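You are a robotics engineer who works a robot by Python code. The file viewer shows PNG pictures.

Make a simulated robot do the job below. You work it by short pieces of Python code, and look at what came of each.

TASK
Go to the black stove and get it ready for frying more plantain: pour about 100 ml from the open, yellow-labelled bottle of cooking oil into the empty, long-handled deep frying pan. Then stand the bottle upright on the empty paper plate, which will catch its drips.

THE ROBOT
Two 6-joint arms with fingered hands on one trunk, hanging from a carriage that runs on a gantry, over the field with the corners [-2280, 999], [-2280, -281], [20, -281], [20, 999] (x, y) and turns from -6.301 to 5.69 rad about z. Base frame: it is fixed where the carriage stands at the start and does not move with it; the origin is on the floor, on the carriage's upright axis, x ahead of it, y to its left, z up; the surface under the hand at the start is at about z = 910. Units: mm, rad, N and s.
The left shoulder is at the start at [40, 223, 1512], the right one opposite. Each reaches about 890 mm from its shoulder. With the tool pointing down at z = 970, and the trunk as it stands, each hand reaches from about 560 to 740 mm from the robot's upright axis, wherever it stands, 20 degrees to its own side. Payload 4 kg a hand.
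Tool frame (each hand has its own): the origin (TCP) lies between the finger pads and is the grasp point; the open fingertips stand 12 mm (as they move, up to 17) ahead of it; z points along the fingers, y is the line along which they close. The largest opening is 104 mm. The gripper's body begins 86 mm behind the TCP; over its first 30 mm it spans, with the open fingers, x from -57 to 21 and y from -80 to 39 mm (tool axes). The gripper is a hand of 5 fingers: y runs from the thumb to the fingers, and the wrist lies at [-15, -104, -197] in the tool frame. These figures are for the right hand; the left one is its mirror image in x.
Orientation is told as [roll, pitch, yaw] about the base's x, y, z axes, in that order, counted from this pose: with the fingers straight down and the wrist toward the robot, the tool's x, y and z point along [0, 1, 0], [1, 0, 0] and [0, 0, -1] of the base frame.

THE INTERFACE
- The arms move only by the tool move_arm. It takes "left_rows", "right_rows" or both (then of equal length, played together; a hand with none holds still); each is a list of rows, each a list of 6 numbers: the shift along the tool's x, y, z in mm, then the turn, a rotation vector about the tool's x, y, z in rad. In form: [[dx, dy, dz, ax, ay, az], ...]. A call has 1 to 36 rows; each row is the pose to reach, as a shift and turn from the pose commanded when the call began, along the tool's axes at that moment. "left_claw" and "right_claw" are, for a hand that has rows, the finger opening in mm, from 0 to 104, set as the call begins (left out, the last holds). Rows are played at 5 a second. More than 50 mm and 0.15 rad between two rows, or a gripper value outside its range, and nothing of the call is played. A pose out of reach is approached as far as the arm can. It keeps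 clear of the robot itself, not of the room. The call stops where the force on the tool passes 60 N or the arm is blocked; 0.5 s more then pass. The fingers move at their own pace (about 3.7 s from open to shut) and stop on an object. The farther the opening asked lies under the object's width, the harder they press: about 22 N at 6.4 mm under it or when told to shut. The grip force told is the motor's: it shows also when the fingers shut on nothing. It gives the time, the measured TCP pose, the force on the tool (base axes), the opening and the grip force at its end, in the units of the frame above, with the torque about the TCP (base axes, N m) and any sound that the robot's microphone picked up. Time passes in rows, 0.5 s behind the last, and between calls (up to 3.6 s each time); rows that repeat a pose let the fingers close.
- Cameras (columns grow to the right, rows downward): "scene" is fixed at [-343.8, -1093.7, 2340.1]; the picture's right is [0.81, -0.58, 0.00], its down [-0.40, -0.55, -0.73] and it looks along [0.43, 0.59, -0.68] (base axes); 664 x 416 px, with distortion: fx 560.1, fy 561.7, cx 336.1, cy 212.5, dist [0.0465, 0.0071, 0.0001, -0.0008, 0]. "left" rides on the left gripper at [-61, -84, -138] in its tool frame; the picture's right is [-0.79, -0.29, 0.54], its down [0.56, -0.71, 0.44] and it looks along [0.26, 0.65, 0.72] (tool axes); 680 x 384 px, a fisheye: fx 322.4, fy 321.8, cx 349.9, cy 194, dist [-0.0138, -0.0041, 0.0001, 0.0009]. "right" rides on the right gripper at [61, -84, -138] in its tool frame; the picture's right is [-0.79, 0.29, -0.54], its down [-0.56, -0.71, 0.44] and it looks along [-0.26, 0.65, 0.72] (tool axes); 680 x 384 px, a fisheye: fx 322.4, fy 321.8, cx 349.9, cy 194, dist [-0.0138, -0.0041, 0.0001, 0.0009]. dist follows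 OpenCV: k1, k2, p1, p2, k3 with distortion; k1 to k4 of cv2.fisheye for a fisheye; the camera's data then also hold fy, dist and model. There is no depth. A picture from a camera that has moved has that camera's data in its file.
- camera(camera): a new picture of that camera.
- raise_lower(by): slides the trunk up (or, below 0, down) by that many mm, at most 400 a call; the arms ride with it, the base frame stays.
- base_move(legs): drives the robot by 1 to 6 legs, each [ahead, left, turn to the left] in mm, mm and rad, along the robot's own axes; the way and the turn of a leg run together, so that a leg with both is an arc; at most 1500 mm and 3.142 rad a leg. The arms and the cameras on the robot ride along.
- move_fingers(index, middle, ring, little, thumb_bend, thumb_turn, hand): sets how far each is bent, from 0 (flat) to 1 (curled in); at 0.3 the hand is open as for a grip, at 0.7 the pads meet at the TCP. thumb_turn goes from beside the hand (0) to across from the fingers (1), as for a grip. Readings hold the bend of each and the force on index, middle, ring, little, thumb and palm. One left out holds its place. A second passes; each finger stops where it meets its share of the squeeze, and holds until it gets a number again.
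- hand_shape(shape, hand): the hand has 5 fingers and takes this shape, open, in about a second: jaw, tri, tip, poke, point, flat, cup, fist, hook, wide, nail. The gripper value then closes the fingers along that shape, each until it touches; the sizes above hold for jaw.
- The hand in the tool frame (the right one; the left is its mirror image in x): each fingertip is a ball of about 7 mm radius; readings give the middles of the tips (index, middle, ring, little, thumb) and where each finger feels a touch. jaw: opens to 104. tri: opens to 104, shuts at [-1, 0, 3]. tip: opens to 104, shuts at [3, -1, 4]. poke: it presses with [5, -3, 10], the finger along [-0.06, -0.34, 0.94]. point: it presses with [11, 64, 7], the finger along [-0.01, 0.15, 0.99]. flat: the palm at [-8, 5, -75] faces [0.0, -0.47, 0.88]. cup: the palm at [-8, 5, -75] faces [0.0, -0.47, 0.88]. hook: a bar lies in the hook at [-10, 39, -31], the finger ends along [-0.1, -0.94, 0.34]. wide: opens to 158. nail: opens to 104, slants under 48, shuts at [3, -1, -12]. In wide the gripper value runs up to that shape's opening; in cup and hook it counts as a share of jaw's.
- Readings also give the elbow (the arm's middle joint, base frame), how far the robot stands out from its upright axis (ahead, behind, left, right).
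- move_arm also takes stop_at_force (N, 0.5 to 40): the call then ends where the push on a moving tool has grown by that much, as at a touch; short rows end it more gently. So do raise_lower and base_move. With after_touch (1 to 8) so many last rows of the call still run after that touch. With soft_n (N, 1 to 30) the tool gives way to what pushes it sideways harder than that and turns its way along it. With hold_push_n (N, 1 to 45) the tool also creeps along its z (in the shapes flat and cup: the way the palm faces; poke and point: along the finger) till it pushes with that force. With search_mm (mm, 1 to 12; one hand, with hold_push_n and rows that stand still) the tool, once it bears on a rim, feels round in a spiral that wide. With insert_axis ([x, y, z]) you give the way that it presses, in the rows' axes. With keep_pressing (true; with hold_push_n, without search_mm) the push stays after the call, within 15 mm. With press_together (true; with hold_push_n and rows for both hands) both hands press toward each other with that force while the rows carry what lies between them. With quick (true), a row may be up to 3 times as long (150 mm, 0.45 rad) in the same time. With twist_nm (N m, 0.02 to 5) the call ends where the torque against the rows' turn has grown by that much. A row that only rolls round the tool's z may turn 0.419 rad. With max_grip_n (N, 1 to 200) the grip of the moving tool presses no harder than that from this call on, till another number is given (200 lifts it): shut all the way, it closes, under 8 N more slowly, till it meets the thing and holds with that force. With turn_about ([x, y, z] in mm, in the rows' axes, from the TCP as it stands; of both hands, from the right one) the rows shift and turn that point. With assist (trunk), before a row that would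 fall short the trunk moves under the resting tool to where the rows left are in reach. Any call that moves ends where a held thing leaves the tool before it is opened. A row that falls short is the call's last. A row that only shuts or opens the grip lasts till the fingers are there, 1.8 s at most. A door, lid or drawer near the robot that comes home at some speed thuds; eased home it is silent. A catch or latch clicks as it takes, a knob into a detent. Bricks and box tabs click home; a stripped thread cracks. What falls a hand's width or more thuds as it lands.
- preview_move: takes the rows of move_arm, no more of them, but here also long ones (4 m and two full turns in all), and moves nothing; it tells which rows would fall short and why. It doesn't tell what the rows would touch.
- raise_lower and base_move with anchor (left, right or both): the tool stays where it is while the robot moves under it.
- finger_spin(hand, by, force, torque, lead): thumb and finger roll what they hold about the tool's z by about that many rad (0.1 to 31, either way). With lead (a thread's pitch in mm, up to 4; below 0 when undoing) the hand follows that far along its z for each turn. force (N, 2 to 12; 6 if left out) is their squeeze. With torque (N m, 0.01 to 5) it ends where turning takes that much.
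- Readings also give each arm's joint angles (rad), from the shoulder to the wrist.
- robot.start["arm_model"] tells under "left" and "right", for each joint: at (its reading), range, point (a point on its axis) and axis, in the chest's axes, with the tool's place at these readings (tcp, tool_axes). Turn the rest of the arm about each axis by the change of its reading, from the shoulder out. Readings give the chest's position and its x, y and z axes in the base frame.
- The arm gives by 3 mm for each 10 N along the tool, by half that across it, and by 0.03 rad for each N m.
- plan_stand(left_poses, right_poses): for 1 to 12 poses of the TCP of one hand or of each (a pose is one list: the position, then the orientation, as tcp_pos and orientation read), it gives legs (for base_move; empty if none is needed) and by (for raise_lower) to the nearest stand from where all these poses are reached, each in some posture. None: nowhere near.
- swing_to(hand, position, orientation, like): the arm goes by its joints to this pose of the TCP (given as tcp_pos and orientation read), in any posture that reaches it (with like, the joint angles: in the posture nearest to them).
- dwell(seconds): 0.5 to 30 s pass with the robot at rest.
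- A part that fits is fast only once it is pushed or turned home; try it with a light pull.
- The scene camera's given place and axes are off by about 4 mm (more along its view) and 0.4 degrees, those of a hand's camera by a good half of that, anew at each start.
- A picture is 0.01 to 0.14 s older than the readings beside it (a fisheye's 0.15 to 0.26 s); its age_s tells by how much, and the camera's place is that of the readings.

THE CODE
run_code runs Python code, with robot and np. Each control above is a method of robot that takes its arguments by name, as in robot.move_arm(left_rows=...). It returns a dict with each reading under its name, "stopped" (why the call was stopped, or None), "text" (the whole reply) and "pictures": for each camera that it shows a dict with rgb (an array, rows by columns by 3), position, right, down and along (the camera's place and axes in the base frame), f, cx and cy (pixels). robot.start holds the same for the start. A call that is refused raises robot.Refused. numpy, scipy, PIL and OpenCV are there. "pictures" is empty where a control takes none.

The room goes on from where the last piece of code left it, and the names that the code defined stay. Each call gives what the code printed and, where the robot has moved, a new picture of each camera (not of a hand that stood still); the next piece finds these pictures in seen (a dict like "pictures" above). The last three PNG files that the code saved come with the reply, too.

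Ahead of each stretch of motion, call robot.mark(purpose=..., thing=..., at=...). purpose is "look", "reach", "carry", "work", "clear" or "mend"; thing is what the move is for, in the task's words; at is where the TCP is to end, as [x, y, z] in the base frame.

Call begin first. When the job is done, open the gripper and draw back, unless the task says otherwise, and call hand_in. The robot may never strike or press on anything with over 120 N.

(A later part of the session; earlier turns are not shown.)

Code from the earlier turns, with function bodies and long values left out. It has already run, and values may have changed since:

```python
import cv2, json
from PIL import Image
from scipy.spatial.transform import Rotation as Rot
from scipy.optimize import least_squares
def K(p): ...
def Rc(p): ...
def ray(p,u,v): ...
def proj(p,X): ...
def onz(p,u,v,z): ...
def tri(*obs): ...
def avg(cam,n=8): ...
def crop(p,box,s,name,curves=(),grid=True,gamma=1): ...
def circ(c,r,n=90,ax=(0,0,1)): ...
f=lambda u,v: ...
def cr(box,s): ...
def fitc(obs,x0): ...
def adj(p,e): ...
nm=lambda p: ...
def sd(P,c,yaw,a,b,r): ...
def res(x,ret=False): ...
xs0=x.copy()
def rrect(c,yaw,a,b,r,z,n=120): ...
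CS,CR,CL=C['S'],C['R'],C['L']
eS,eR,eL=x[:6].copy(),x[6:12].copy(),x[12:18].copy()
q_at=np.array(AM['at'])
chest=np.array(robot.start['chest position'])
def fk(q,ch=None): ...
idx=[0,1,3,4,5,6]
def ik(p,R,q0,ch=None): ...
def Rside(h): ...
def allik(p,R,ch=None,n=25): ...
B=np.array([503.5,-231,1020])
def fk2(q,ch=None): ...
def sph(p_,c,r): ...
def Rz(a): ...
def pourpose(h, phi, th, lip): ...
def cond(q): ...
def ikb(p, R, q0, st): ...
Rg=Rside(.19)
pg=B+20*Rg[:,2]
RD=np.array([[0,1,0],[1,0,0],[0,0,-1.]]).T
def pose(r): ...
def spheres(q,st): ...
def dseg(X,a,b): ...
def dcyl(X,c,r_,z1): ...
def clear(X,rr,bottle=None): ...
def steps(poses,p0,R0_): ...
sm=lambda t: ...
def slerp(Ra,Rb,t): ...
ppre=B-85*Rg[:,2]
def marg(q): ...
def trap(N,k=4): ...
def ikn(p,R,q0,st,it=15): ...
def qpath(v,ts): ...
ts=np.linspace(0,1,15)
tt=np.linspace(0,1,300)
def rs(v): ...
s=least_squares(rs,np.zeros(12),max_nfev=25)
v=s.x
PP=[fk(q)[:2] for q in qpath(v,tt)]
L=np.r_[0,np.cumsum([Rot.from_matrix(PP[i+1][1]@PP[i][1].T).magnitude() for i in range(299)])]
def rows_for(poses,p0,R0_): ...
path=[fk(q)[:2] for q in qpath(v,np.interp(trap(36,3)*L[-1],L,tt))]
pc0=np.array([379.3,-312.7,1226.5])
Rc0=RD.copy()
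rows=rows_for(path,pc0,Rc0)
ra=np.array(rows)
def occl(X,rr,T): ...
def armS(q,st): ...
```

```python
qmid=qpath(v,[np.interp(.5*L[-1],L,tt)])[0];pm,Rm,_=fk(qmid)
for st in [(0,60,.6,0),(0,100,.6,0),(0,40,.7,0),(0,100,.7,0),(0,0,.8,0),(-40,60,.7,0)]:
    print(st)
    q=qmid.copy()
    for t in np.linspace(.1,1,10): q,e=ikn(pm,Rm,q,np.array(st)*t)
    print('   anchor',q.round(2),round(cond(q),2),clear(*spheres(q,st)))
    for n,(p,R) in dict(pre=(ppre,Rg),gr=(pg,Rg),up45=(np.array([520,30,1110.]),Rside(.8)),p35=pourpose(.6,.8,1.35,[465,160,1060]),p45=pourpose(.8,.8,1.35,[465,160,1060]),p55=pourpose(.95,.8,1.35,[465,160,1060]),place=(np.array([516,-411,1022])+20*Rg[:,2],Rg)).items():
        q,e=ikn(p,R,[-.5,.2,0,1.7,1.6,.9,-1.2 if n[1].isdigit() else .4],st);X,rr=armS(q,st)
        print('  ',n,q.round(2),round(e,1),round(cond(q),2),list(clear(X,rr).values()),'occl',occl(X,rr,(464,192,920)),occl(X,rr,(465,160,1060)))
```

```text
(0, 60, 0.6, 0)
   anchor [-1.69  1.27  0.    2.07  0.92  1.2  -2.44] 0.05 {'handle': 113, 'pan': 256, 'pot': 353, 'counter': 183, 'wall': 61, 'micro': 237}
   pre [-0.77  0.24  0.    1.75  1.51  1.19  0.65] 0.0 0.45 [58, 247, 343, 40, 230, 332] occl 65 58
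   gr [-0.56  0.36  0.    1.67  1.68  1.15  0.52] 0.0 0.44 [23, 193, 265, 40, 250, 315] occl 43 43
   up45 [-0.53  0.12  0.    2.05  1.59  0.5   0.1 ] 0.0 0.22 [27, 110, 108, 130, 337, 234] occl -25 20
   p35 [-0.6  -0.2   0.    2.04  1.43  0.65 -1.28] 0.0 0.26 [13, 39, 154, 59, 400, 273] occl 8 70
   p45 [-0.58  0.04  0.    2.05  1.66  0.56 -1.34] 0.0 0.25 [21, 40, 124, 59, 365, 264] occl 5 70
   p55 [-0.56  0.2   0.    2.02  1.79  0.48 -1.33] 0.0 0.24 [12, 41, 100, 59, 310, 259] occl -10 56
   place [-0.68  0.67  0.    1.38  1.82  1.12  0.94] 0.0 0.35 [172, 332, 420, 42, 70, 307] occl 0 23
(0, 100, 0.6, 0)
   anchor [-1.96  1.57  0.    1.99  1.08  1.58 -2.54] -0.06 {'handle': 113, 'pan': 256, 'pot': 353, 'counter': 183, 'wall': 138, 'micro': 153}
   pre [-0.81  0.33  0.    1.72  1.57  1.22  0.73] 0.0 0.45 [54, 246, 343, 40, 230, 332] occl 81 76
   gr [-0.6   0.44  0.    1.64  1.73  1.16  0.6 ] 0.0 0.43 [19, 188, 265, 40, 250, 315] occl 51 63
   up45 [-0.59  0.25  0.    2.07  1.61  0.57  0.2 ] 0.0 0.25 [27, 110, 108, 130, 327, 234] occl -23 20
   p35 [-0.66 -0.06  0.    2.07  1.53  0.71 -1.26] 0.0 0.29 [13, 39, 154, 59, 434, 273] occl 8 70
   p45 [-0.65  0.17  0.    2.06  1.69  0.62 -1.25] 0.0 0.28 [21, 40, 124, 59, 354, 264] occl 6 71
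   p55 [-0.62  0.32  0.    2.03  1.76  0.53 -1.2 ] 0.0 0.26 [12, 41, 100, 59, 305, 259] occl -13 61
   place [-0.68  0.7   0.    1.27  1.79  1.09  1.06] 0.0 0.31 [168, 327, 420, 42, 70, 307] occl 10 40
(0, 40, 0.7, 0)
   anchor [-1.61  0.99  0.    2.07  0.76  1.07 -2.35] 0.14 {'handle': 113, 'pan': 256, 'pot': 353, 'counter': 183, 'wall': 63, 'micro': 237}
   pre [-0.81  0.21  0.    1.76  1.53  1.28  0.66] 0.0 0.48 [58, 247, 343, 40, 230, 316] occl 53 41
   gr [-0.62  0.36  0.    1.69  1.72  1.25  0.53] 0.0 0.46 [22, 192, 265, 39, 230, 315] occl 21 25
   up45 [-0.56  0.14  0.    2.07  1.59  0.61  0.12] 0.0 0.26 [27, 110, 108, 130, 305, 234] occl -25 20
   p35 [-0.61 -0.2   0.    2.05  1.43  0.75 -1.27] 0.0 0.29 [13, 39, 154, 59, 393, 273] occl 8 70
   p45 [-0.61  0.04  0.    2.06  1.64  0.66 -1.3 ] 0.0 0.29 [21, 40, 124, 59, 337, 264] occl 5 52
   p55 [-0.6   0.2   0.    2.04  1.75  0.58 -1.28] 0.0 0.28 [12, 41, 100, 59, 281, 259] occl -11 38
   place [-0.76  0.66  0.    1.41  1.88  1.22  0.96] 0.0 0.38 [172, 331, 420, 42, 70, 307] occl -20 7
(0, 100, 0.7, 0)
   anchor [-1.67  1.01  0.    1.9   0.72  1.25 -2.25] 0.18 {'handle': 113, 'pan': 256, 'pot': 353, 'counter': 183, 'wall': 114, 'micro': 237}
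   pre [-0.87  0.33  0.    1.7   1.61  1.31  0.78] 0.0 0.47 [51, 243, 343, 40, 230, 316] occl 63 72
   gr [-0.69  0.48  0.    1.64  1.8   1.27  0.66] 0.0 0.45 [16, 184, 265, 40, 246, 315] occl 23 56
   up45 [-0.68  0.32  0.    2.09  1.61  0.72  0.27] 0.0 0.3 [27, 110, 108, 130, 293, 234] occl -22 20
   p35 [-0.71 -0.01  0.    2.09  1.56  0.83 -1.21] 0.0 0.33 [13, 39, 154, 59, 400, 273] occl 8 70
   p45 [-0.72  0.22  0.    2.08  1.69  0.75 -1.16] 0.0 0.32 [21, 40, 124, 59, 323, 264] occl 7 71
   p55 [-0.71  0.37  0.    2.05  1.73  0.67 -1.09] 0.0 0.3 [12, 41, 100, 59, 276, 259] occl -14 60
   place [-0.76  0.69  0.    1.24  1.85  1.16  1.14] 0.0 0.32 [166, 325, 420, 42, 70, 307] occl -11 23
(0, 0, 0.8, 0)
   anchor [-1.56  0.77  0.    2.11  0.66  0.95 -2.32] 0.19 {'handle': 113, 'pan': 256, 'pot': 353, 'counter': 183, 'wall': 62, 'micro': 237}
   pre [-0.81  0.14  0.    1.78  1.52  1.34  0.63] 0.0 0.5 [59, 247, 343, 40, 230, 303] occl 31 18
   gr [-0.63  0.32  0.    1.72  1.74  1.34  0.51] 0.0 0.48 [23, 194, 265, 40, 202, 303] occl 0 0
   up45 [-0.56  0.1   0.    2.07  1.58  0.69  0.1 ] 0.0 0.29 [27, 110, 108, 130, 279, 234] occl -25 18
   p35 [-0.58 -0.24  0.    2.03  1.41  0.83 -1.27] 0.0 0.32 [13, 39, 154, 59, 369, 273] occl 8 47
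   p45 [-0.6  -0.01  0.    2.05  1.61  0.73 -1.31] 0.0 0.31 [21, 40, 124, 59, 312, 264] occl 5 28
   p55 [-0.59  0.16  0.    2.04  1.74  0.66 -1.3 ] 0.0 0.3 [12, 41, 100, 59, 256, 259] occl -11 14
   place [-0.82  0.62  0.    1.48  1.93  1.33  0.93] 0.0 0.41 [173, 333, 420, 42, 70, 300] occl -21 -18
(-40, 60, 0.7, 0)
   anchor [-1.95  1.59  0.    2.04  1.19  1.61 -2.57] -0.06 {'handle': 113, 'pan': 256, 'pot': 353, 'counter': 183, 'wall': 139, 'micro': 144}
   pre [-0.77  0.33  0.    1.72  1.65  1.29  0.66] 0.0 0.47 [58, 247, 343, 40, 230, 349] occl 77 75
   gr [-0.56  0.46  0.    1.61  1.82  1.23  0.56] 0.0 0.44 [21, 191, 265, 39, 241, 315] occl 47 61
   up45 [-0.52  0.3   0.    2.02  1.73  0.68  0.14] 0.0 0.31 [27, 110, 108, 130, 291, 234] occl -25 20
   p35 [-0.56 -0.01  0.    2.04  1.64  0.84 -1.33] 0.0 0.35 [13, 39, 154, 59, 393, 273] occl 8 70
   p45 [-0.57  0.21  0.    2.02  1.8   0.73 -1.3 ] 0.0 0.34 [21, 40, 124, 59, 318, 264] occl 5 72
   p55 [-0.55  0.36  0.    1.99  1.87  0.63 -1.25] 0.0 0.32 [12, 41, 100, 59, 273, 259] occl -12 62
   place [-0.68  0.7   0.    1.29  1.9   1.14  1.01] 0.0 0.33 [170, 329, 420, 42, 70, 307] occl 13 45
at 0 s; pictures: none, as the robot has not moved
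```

```python
def W(q,st):
    p,R,P=fk(q);return Rz(st[2])@p+[st[0],st[1],st[3]],Rz(st[2])@R
for st in [(-30,70,.1,0),(-30,70,.15,0),(-30,70,.2,0)]:
    print(st,W(q_at,st)[0],[clear(*spheres(q_at,np.array(st)*t),B)['bottle'] for t in (.25,.5,.75,1)])
    for n,(p,R) in dict(pre=(ppre,Rg),gr=(pg,Rg),l1=(pg+[0,0,50],Rg),lift=(pg+[-50,-10,100],Rg)).items():
        q,e=ikn(p,R,[-.3,.1,0,1.7,1.3,.7,.4],st);print('  ',n,q.round(2),round(e,1),round(cond(q),2),clear(*spheres(q,st)))
stA=(-30,70,.15,0)
def plan_reach(stA,qs):
    global q_start
    qp,e=ikn(ppre,Rg,[-.3,.1,0,1.7,1.3,.7,.4],stA)
    def qp_(v,ts):
        d1=np.zeros(7);d2=np.zeros(7);d1[idx]=v[:6];d2[idx]=v[6:]
        return [qs+(qp-qs)*t+3*t*(1-t)**2*d1+3*t*t*(1-t)*d2 for t in ts]
    def rs(v):
        r=[];prev=None
        for q in qp_(v,ts):
            p,R,P,A=fk2(q);X,rr=spheres(q,stA)
            db=(np.minimum(dcyl(X,B,47,1130),dcyl(X,B,22,1182))-rr).min();dh=(dseg(X,(397,82,975),(301,-72,1012))-13-rr).min()
            dw=(np.hypot(np.maximum(280-X[:,0],0),np.maximum(X[:,1]+555,0))-rr).min()
            r+=[5*max(0,44-db),5*max(0,55-dh),1500*max(0,.15-cond(q)),5*max(0,95-dw),3*max(0,1004-P[5][2]),1000*max(0,-q[1])]
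            if prev is not None:r+=list(p-prev[0])+list(120*Rot.from_matrix(R@prev[1].T).as_rotvec())+list(60*(q-prev[2]))+list(.8*(P[5]-prev[3]))
            prev=(p,R,q,P[5])
        return np.array(r)
    vv=least_squares(rs,v,max_nfev=20).x
    PP=[fk(q)[:2] for q in qp_(vv,tt)]
    L=np.r_[0,np.cumsum([Rot.from_matrix(PP[i+1][1]@PP[i][1].T).magnitude() for i in range(299)])]
    return (lambda s:qp_(vv,np.interp(np.array(s)*L[-1],L,tt))),L[-1]
Q,tot=plan_reach(stA,q_at);print(tot)
for q in Q(np.linspace(0,1,17)):print(W(q,stA)[0].round(),q.round(2),round(cond(q),2),clear(*spheres(q,stA),B))
# preview in the carriage's own frame (rows are relative, so they hold for any stand)
pa=[fk(q)[:2] for q in Q(np.linspace(0,1,31)[1:])]
q=Q([1])[0]
for p in (pg,pg+[0,0,50],pg+[-50,-10,100]):
    q,e=ikn(p,Rg,q,stA);pa.append(fk(q)[:2])
print(robot.preview_move(right_rows=rows_for(pa,pc0,Rc0))['text'])
```

```text
(-30, 70, 0.1, 0) [ 377.847 -202.545 1226.7  ] [62, 54, 53, 51]
   pre [-0.37  0.07  0.    1.63  1.18  0.63  0.55] 0.0 0.25 {'handle': 64, 'pan': 247, 'pot': 343, 'counter': 40, 'wall': 230, 'micro': 349}
   gr [-0.09  0.05  0.    1.41  1.23  0.6   0.46] 0.0 0.23 {'handle': 25, 'pan': 197, 'pot': 265, 'counter': 40, 'wall': 250, 'micro': 315}
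   l1 [-0.16  0.1   0.    1.66  1.55  0.57  0.14] 0.0 0.25 {'handle': 39, 'pan': 218, 'pot': 265, 'counter': 90, 'wall': 250, 'micro': 275}
   lift [-0.35  0.2   0.    1.96  1.81  0.63 -0.06] 0.0 0.31 {'handle': 81, 'pan': 265, 'pot': 307, 'counter': 139, 'wall': 240, 'micro': 237}
(-30, 70, 0.15, 0) [ 390.958 -181.82  1226.7  ] [57, 48, 44, 41]
   pre [-0.41  0.11  0.    1.65  1.24  0.69  0.53] 0.0 0.28 {'handle': 65, 'pan': 247, 'pot': 343, 'counter': 40, 'wall': 230, 'micro': 349}
   gr [-0.13  0.09  0.    1.44  1.3   0.64  0.44] 0.0 0.25 {'handle': 27, 'pan': 198, 'pot': 265, 'counter': 40, 'wall': 250, 'micro': 315}
   l1 [-0.2   0.15  0.    1.69  1.6   0.63  0.15] 0.0 0.28 {'handle': 39, 'pan': 218, 'pot': 265, 'counter': 90, 'wall': 250, 'micro': 275}
   lift [-0.39  0.25  0.    1.98  1.82  0.71 -0.02] 0.0 0.34 {'handle': 81, 'pan': 265, 'pot': 307, 'counter': 139, 'wall': 240, 'micro': 237}
(-30, 70, 0.2, 0) [ 403.018 -160.467 1226.7  ] [53, 43, 37, 39]
   pre [-0.44  0.14  0.    1.67  1.3   0.74  0.53] 0.0 0.3 {'handle': 65, 'pan': 247, 'pot': 343, 'counter': 40, 'wall': 230, 'micro': 349}
   gr [-0.17  0.13  0.    1.47  1.37  0.69  0.42] 0.0 0.27 {'handle': 27, 'pan': 199, 'pot': 265, 'counter': 40, 'wall': 250, 'micro': 315}
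   l1 [-0.24  0.2   0.    1.71  1.64  0.69  0.16] 0.0 0.31 {'handle': 39, 'pan': 218, 'pot': 265, 'counter': 90, 'wall': 250, 'micro': 275}
   lift [-0.43  0.3   0.    2.    1.83  0.78  0.02] 0.0 0.36 {'handle': 81, 'pan': 265, 'pot': 307, 'counter': 139, 'wall': 240, 'micro': 237}
7.240368318830863
[ 391. -182. 1227.] [-0.09  1.33  0.    2.33 -2.26  1.19 -2.34] 0.15 {'handle': 223, 'pan': 324, 'pot': 340, 'counter': 301, 'wall': 113, 'micro': 127, 'bottle': 41}
[ 375. -165. 1201.] [-0.18  1.31  0.    2.2  -2.05  1.1  -2.14] 0.15 {'handle': 197, 'pan': 297, 'pot': 331, 'counter': 248, 'wall': 105, 'micro': 150, 'bottle': 38}
[ 367. -149. 1188.] [-0.25  1.27  0.    2.09 -1.86  1.03 -1.95] 0.16 {'handle': 178, 'pan': 276, 'pot': 326, 'counter': 213, 'wall': 103, 'micro': 157, 'bottle': 48}
[ 365. -135. 1182.] [-0.31  1.2   0.    2.   -1.67  0.99 -1.76] 0.17 {'handle': 135, 'pan': 259, 'pot': 323, 'counter': 192, 'wall': 108, 'micro': 151, 'bottle': 51}
[ 367. -125. 1178.] [-0.36  1.12  0.    1.92 -1.5   0.96 -1.58] 0.2 {'handle': 103, 'pan': 244, 'pot': 322, 'counter': 185, 'wall': 121, 'micro': 142, 'bottle': 61}
[ 372. -120. 1174.] [-0.41  1.02  0.    1.86 -1.32  0.95 -1.4 ] 0.24 {'handle': 90, 'pan': 229, 'pot': 320, 'counter': 187, 'wall': 143, 'micro': 158, 'bottle': 78}
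[ 376. -119. 1172.] [-0.45  0.9   0.    1.8  -1.15  0.95 -1.22] 0.29 {'handle': 92, 'pan': 218, 'pot': 318, 'counter': 182, 'wall': 162, 'micro': 198, 'bottle': 81}
[ 381. -121. 1169.] [-0.48  0.78  0.    1.76 -0.97  0.96 -1.04] 0.34 {'handle': 92, 'pan': 212, 'pot': 315, 'counter': 187, 'wall': 177, 'micro': 206, 'bottle': 81}
[ 385. -126. 1167.] [-0.5   0.65  0.    1.73 -0.78  0.97 -0.86] 0.39 {'handle': 97, 'pan': 215, 'pot': 313, 'counter': 180, 'wall': 189, 'micro': 217, 'bottle': 76}
[ 388. -136. 1165.] [-0.51  0.53  0.    1.7  -0.59  0.98 -0.69] 0.44 {'handle': 115, 'pan': 229, 'pot': 315, 'counter': 153, 'wall': 199, 'micro': 239, 'bottle': 52}
[ 391. -150. 1161.] [-0.52  0.41  0.    1.68 -0.38  0.99 -0.51] 0.47 {'handle': 127, 'pan': 252, 'pot': 322, 'counter': 146, 'wall': 216, 'micro': 213, 'bottle': 43}
[ 394. -169. 1154.] [-0.52  0.3   0.    1.67 -0.16  0.99 -0.33] 0.48 {'handle': 98, 'pan': 281, 'pot': 337, 'counter': 152, 'wall': 239, 'micro': 201, 'bottle': 48}
[ 396. -191. 1140.] [-0.51  0.2   0.    1.66  0.08  0.97 -0.15] 0.46 {'handle': 80, 'pan': 274, 'pot': 358, 'counter': 158, 'wall': 264, 'micro': 209, 'bottle': 55}
[ 398. -214. 1118.] [-0.49  0.13  0.    1.66  0.34  0.94  0.02] 0.42 {'handle': 74, 'pan': 266, 'pot': 366, 'counter': 136, 'wall': 261, 'micro': 234, 'bottle': 52}
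[ 401. -232. 1088.] [-0.47  0.09  0.    1.66  0.62  0.88  0.2 ] 0.37 {'handle': 77, 'pan': 261, 'pot': 361, 'counter': 118, 'wall': 229, 'micro': 260, 'bottle': 39}
[ 408. -244. 1053.] [-0.44  0.08  0.    1.65  0.92  0.8   0.37] 0.32 {'handle': 71, 'pan': 252, 'pot': 353, 'counter': 102, 'wall': 217, 'micro': 301, 'bottle': 46}
[ 420. -247. 1020.] [-0.41  0.11  0.    1.65  1.24  0.69  0.53] 0.28 {'handle': 65, 'pan': 247, 'pot': 343, 'counter': 40, 'wall': 230, 'micro': 349, 'bottle': 45}
every row is in reach
right fingertips at the last pose, as now bent (base frame): [[456.0, -437.0, 1130.0], [457.0, -438.0, 1109.0], [453.0, -439.0, 1088.0], [435.0, -435.0, 1064.0], [451.0, -321.0, 1119.0]]
at 0 s; pictures: scene
```

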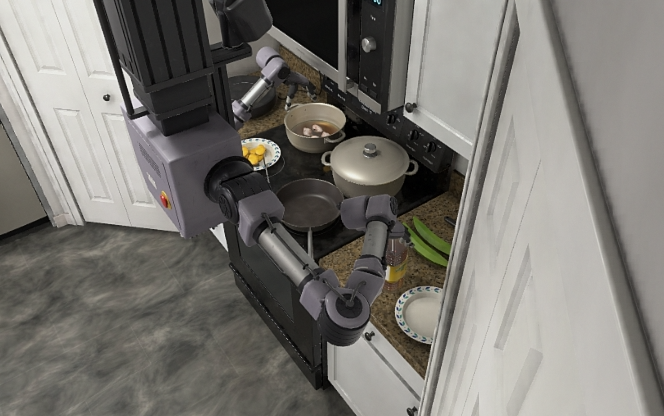

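```python
robot.mark(purpose='reach',thing='yellow-labelled bottle of cooking oil',at=[378,-203,1226])
r=robot.base_move(legs=[[-26,72,.1]]);print(r['text'])
```

```text
time_s: 1.4
left_tcp_pos: [516.6, 550.9, 1224.1]
left_orientation: [0.001, 0.003, 0.102]
left_wrist_force: [0.2, -0.5, 0.5]
left_torque: [0.04, -0.04, -0.02]
left_gripper_width: 103.6
left_gripper_force: 0.1
left_shape: jaw
left_bend: [0.3, 0.3, 0.3, 0.3, 0.3, 0.98]
left_finger forces: [0.0, 0.0, 0.1, 0.1, 0.0, 0.0]
left_fingertips: [[-11.2, 57.8, 3.1], [10.9, 59.2, 4.6], [30.7, 59.2, 0.0], [55.8, 54.7, -17.6], [0.3, -59.4, 2.3]]
left_joint angles: [0.522, 0.473, 0.0, 1.688, 0.469, -1.55, 0.052]
left_elbow: [145.6, 471.1, 1262.3]
right_tcp_pos: [378.3, -203.8, 1225.1]
right_orientation: [0.0, 0.001, 0.102]
right_wrist_force: [-0.3, -0.7, -0.1]
right_torque: [0.0, 0.04, 0.03]
right_gripper_width: 103.8
right_gripper_force: 0.0
right_shape: jaw
right_bend: [0.3, 0.3, 0.3, 0.3, 0.3, 0.98]
right_finger forces: [0.0, 0.1, 0.0, 0.0, 0.0, 0.0]
right_fingertips: [[11.2, 58.4, 2.4], [-10.3, 59.2, 3.7], [-30.7, 59.5, -0.4], [-55.4, 55.0, -18.1], [-0.2, -58.7, 1.9]]
right_joint angles: [-0.094, 1.332, 0.0, 2.332, -2.26, 1.194, -2.339]
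right_elbow: [86.1, -475.9, 1426.4]
trunk travel left (down, up): [-685.0, 115.0]
robot x, y, heading: [-29.8, 68.0, 0.104]
stands out: [669.0, 94.0, 487.0, 635.0]
chest position: [-30.3, 69.8, 1510.9]
chest axes: [[0.9949, 0.1007, 0.0001], [-0.1007, 0.9949, -0.0002], [-0.0001, 0.0002, 1.0]]
at 1 s; pictures: scene, right, left
```

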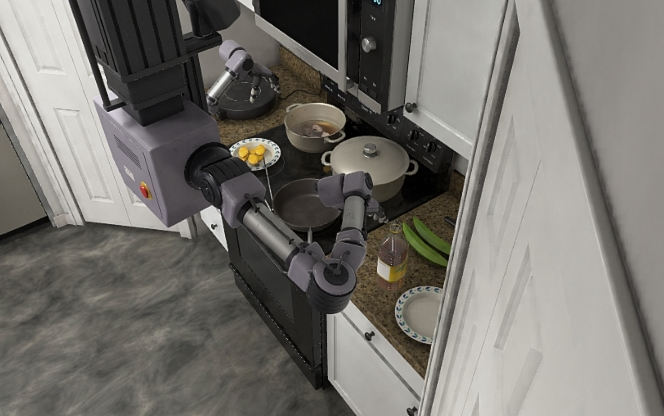

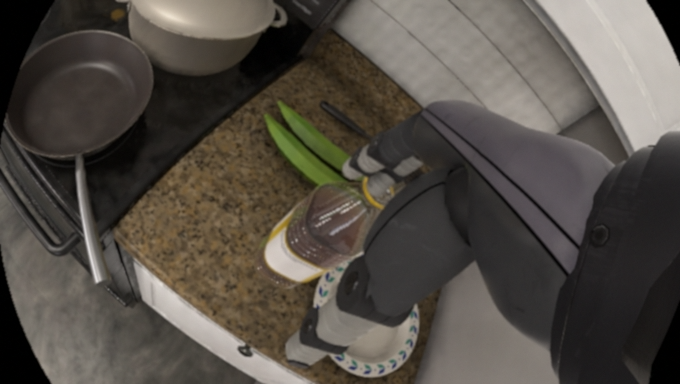

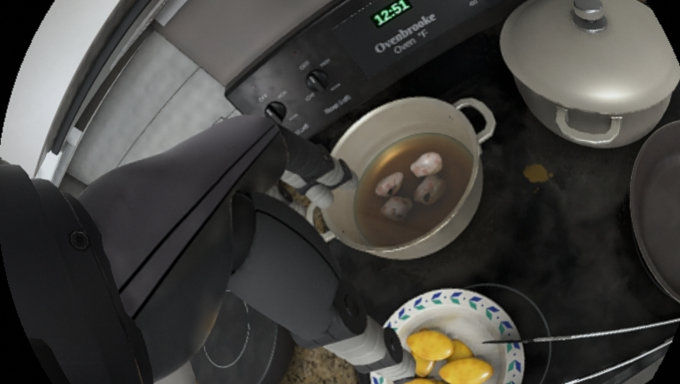

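```python
rA=r
S1=avg('scene',12);R1=avg('right',12);L1=avg('left',4)
CS1=adj(S1,eS);CR1=adj(R1,eR)
b=xs0[26:]
cv=[(rrect(b[:2],*b[2:6],z,60),(255,0,0)) for z in(912,b[6],b[7],b[8])]+[(circ([*b[:2],b[9]],b[10],30),(0,255,0)),(circ([*b[:2],b[11]],b[12],30),(0,255,0)),(circ(xs0[18:21],xs0[21]),(0,255,0)),(circ(xs0[22:25],xs0[25]),(0,255,0))]
crop(CS1,(370,212,420,300),11,'a1.png',cv,gamma=.7);crop(CS1,(370,212,420,300),11,'a2.png',gamma=.7)
Image.fromarray(np.hstack([np.array(Image.open(n)) for n in('a1.png','a2.png')])).save('a.png')
crop(CR1,(0,0,440,384),3,'b.png',cv,gamma=.7)
crop(CR1,(250,160,410,300),7,'c.png',cv,gamma=.7)
print(tri((CR,*f(100,712)),(CR1,100,281)))
```

```text
(array([301.675, -56.299, 979.865]), [array([-0.1,  0.1]), array([ 0.1, -0.1])])
at 1 s; pictures: a.png, b.png, c.png
```

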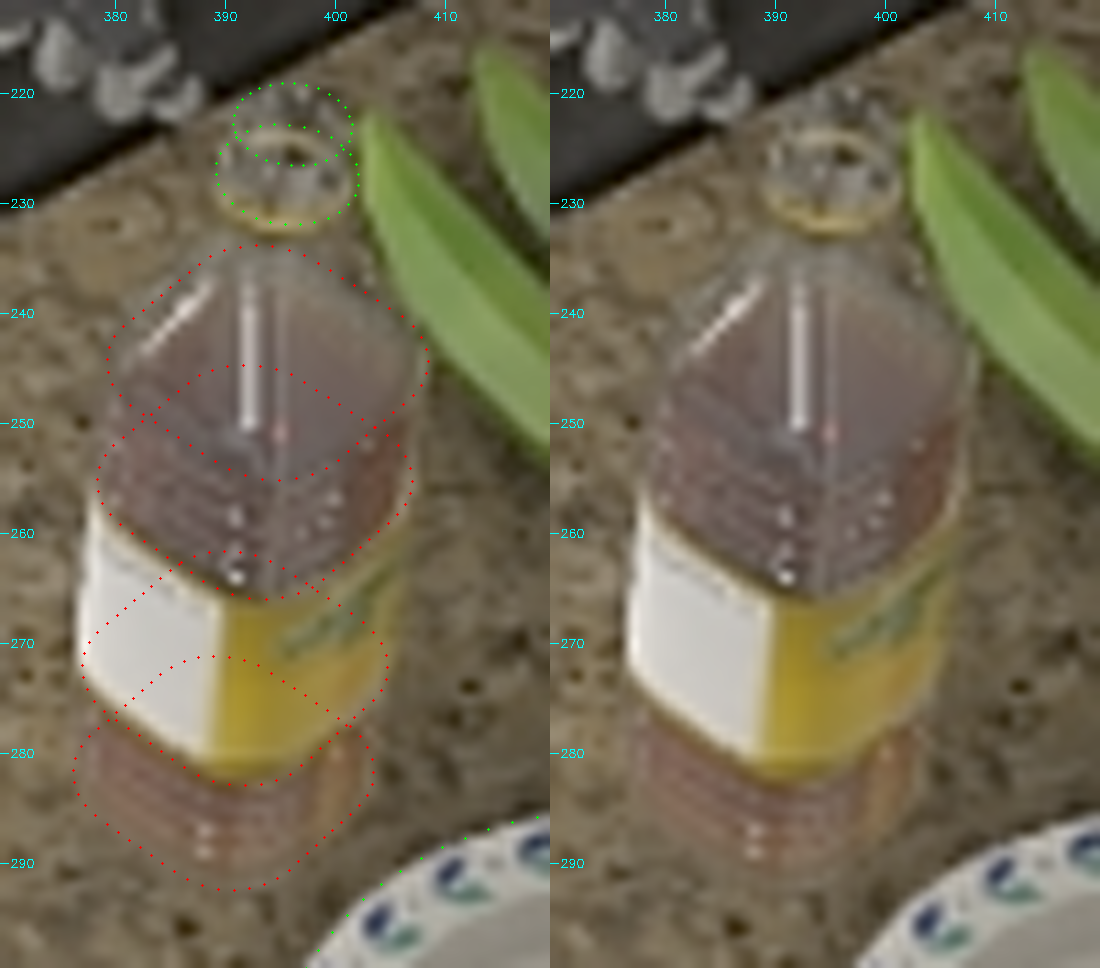

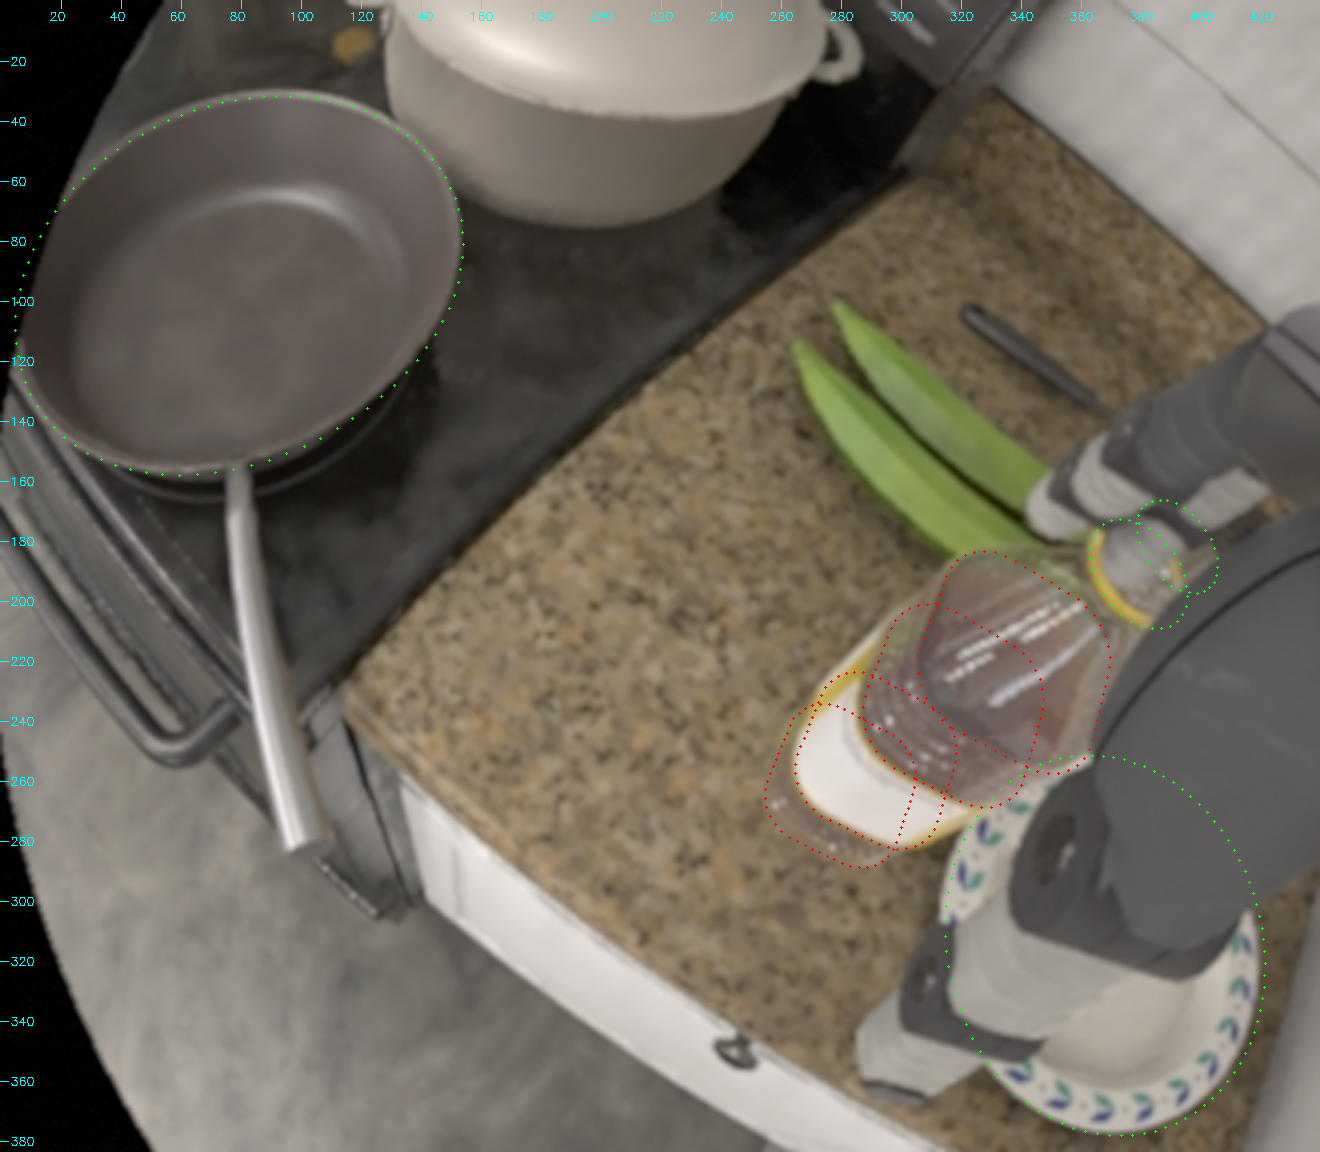

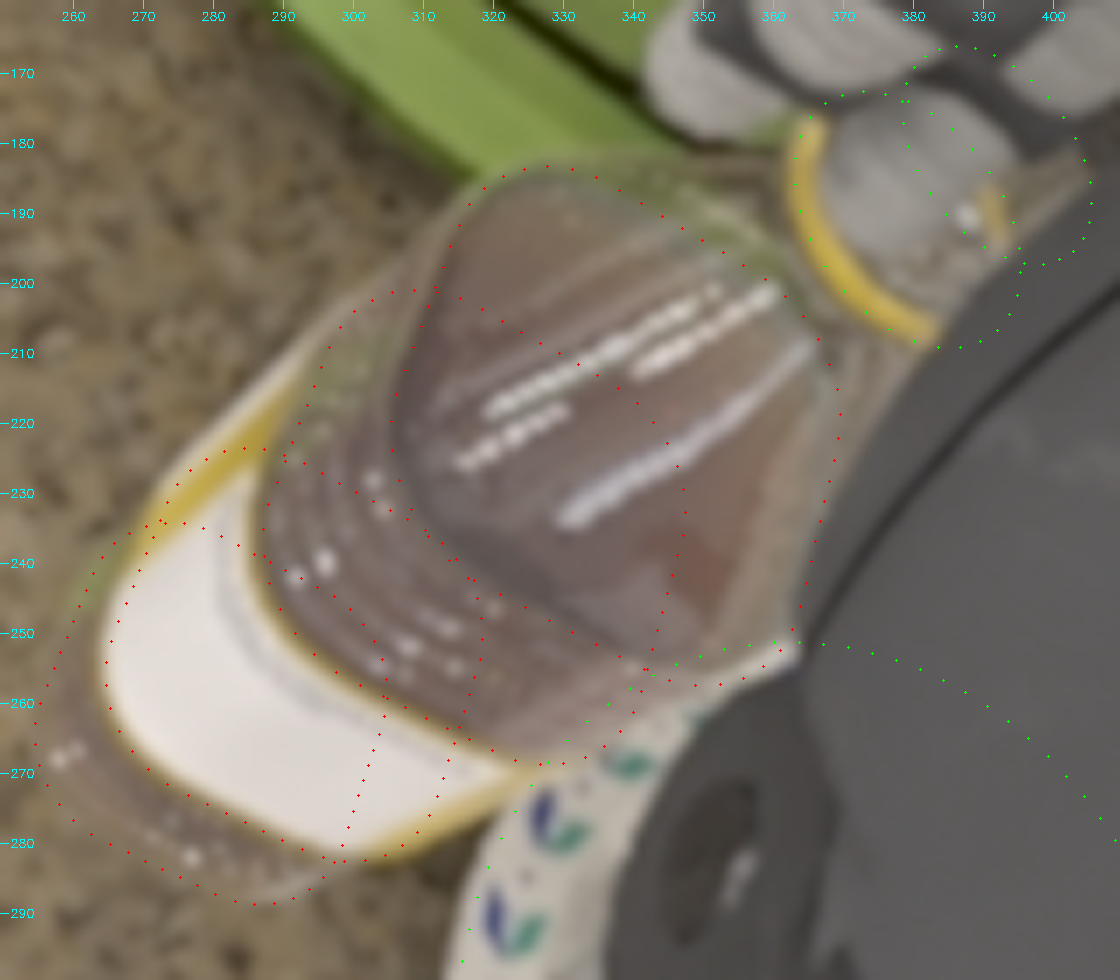

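```python
def stand(r):
    h=np.arctan2(r['chest axes'][0][1],r['chest axes'][0][0]);c=np.array(r['chest position'])-Rz(h)@chest
    return (c[0],c[1],h,c[2])
stA=stand(rA);print(stA)
Q,tot=plan_reach(stA,q_at)
n=28;s1=trap(n,2)*.5;s2=.5+trap(n,2)*.5
qs=Q(np.r_[s1,s2]);cl=[clear(*spheres(q,stA),B) for q in qs];mn={k:min(c[k] for c in cl) for k in cl[0]};print(tot,mn,min(q[1] for q in qs))
pa=[W(q,stA) for q in qs];cmd=W(q_at,stA);print(cmd[0],steps(pa,*cmd))
pv=robot.preview_move(right_rows=rows_for(pa[1::2],*cmd))['text'];print(pv)
def show(r):
    print('stopped',r['stopped'],'t',r['time_s'])
    for k in r:
        if k.startswith('right_') or k=='chest position' or 'sound' in k or 'mean' in k:print(' ',k,r[k])
def go(poses,**kw):
    global cmd
    r=robot.move_arm(right_rows=rows_for(poses,*cmd),**kw)
    cmd=poses[-1] if r['stopped'] is None else pose(r)
    return r
assert 'every row' in pv and min(mn.values())>30 and steps(pa,*cmd)[1]<.148
robot.mark(purpose='reach',thing='yellow-labelled bottle of cooking oil',at=[float(a) for a in ppre])
r=go(pa[:n]);print(r['stopped'],pose(r)[0]-cmd[0],r['right_joint angles'],qs[n-1])
if r['stopped'] is None and np.linalg.norm(pose(r)[0]-cmd[0])<8:
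    r=go(pa[n:]);show(r);print(pose(r),cmd)
```

```text
(np.float64(-29.949964136850188), np.float64(68.3277653398629), np.float64(0.10087266794963987), np.float64(-2.0999999999996817))
7.280207810801989 {'handle': 65, 'pan': 220, 'pot': 315, 'counter': 40, 'wall': 109, 'micro': 147, 'bottle': 40} 0.0492198176077539
[ 378.134 -203.861 1224.6  ] (np.float64(10.984170071438584), 0.13482070664693716)
every row is in reach
right fingertips at the last pose, as now bent (base frame): [[434.0, -304.0, 1032.0], [435.0, -304.0, 1011.0], [431.0, -305.0, 990.0], [413.0, -305.0, 966.0], [411.0, -189.0, 1021.0]]
None [-1.043 -0.314  1.235] [-0.473, 0.627, 0.0, 1.742, -0.836, 0.913, -0.822] [-0.473  0.626  0.     1.741 -0.838  0.912 -0.826]
stopped None t 13.4
  right_tcp_pos [422.0, -246.1, 1021.8]
  right_orientation [1.576, 0.0, -1.382]
  right_wrist_force [0.0, 0.3, -1.4]
  right_torque [0.0, -0.01, -0.01]
  right_gripper_width 103.8
  right_gripper_force 0.0
  right_shape jaw
  right_bend [0.3, 0.3, 0.3, 0.3, 0.3, 0.98]
  right_finger forces [0.0, 0.0, 0.1, 0.1, 0.1, 0.0]
  right_fingertips [[11.2, 58.4, 2.4], [-10.3, 59.2, 3.7], [-30.7, 59.5, -0.4], [-55.4, 55.0, -18.1], [-0.2, -58.7, 1.9]]
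  right_joint angles [-0.374, 0.066, 0.0, 1.635, 1.18, 0.634, 0.548]
  right_elbow [-63.5, -179.5, 1182.4]
  chest position [-30.5, 70.2, 1510.9]
(array([ 422. , -246.1, 1021.8]), array([[-0.005,  0.188,  0.982],
       [-0.001, -0.982,  0.188],
       [ 1.   ,  0.   ,  0.005]])) (array([ 420.03 , -247.053, 1020.   ]), array([[ 0.   ,  0.189,  0.982],
       [-0.   , -0.982,  0.189],
       [ 1.   , -0.   , -0.   ]]))
at 13 s; pictures: scene, right
```

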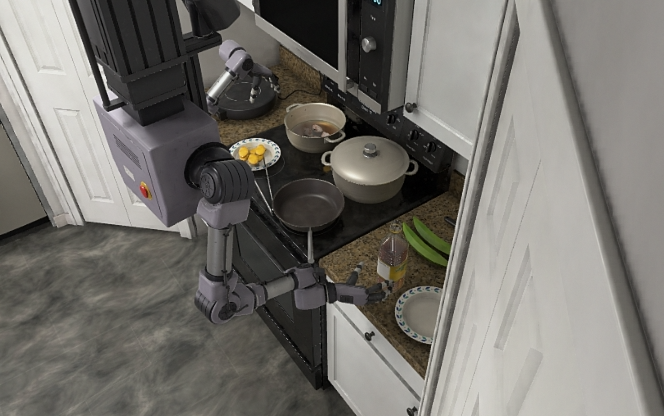

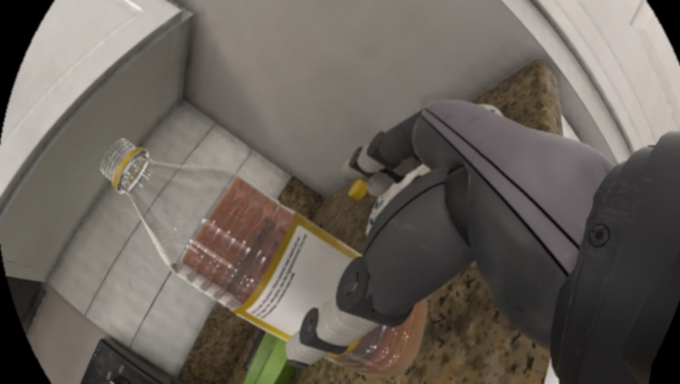

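```python
rPre=r
S2=avg('scene',16);R2=avg('right',16);CS2=adj(S2,eS);CR2=adj(R2,eR)
def ortho(p,c,ax,name,s=4,w=70,h0=-10,h1=290,gamma=.8,curves=()):
    # picture resampled on the plane through the bottle's axis that faces the camera
    ax=np.array(ax,float);d=np.array(c)-p['position'];d-=ax*(d@ax);D=np.linalg.norm(d);d/=D;e=np.cross(d,ax)
    U,V=np.meshgrid(np.arange(-w,w,1/s),np.arange(h1,h0,-1/s))
    X=np.array(c)+U[...,None]*e+V[...,None]*ax;q=proj(p,X.reshape(-1,3)).reshape(*U.shape,2).astype(np.float32)
    im=cv2.remap((255*(p['rgb']/255.)**gamma).astype(np.uint8),q[...,0],q[...,1],cv2.INTER_CUBIC)
    for hh in range(int(h0)//10*10+10,int(h1),10):
        Y=int((h1-hh)*s);cv2.line(im,(0,Y),(8,Y),(0,255,255),1);cv2.putText(im,str(hh),(10,Y+4),0,.4,(0,255,255),1)
    for u in range(-w+10,w,10):
        X_=int((u+w)*s);cv2.line(im,(X_,0),(X_,8),(0,255,255),1);cv2.putText(im,str(u),(X_-10,20),0,.35,(0,255,255),1)
    for cc,col in curves:
        v_=cc-p['position'];Xp=p['position']+v_*(D/(v_@d))[:,None]-c
        for a,b_ in zip(Xp@e,Xp@ax):cv2.circle(im,(int(round((a+w)*s)),int(round((h1-b_)*s))),1,col,-1)
    if name:Image.fromarray(im).save(name)
    return im
c0=np.array([b[0],b[1],910.]);print(CR2['position'])
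Image.fromarray(np.hstack([ortho(CR2,c0,(0,0,1),None),ortho(CR2,c0,(0,0,1),None,curves=cv[:6])])).save('a.png')
ortho(CR2,c0,(0,0,1),'b.png',s=7,h0=120,h1=285)
crop(CS2,(250,170,450,340),6,'c.png',gamma=.7)
```

```text
[ 266.616 -189.189 1081.382]
at 13 s; pictures: a.png, b.png, c.png
```

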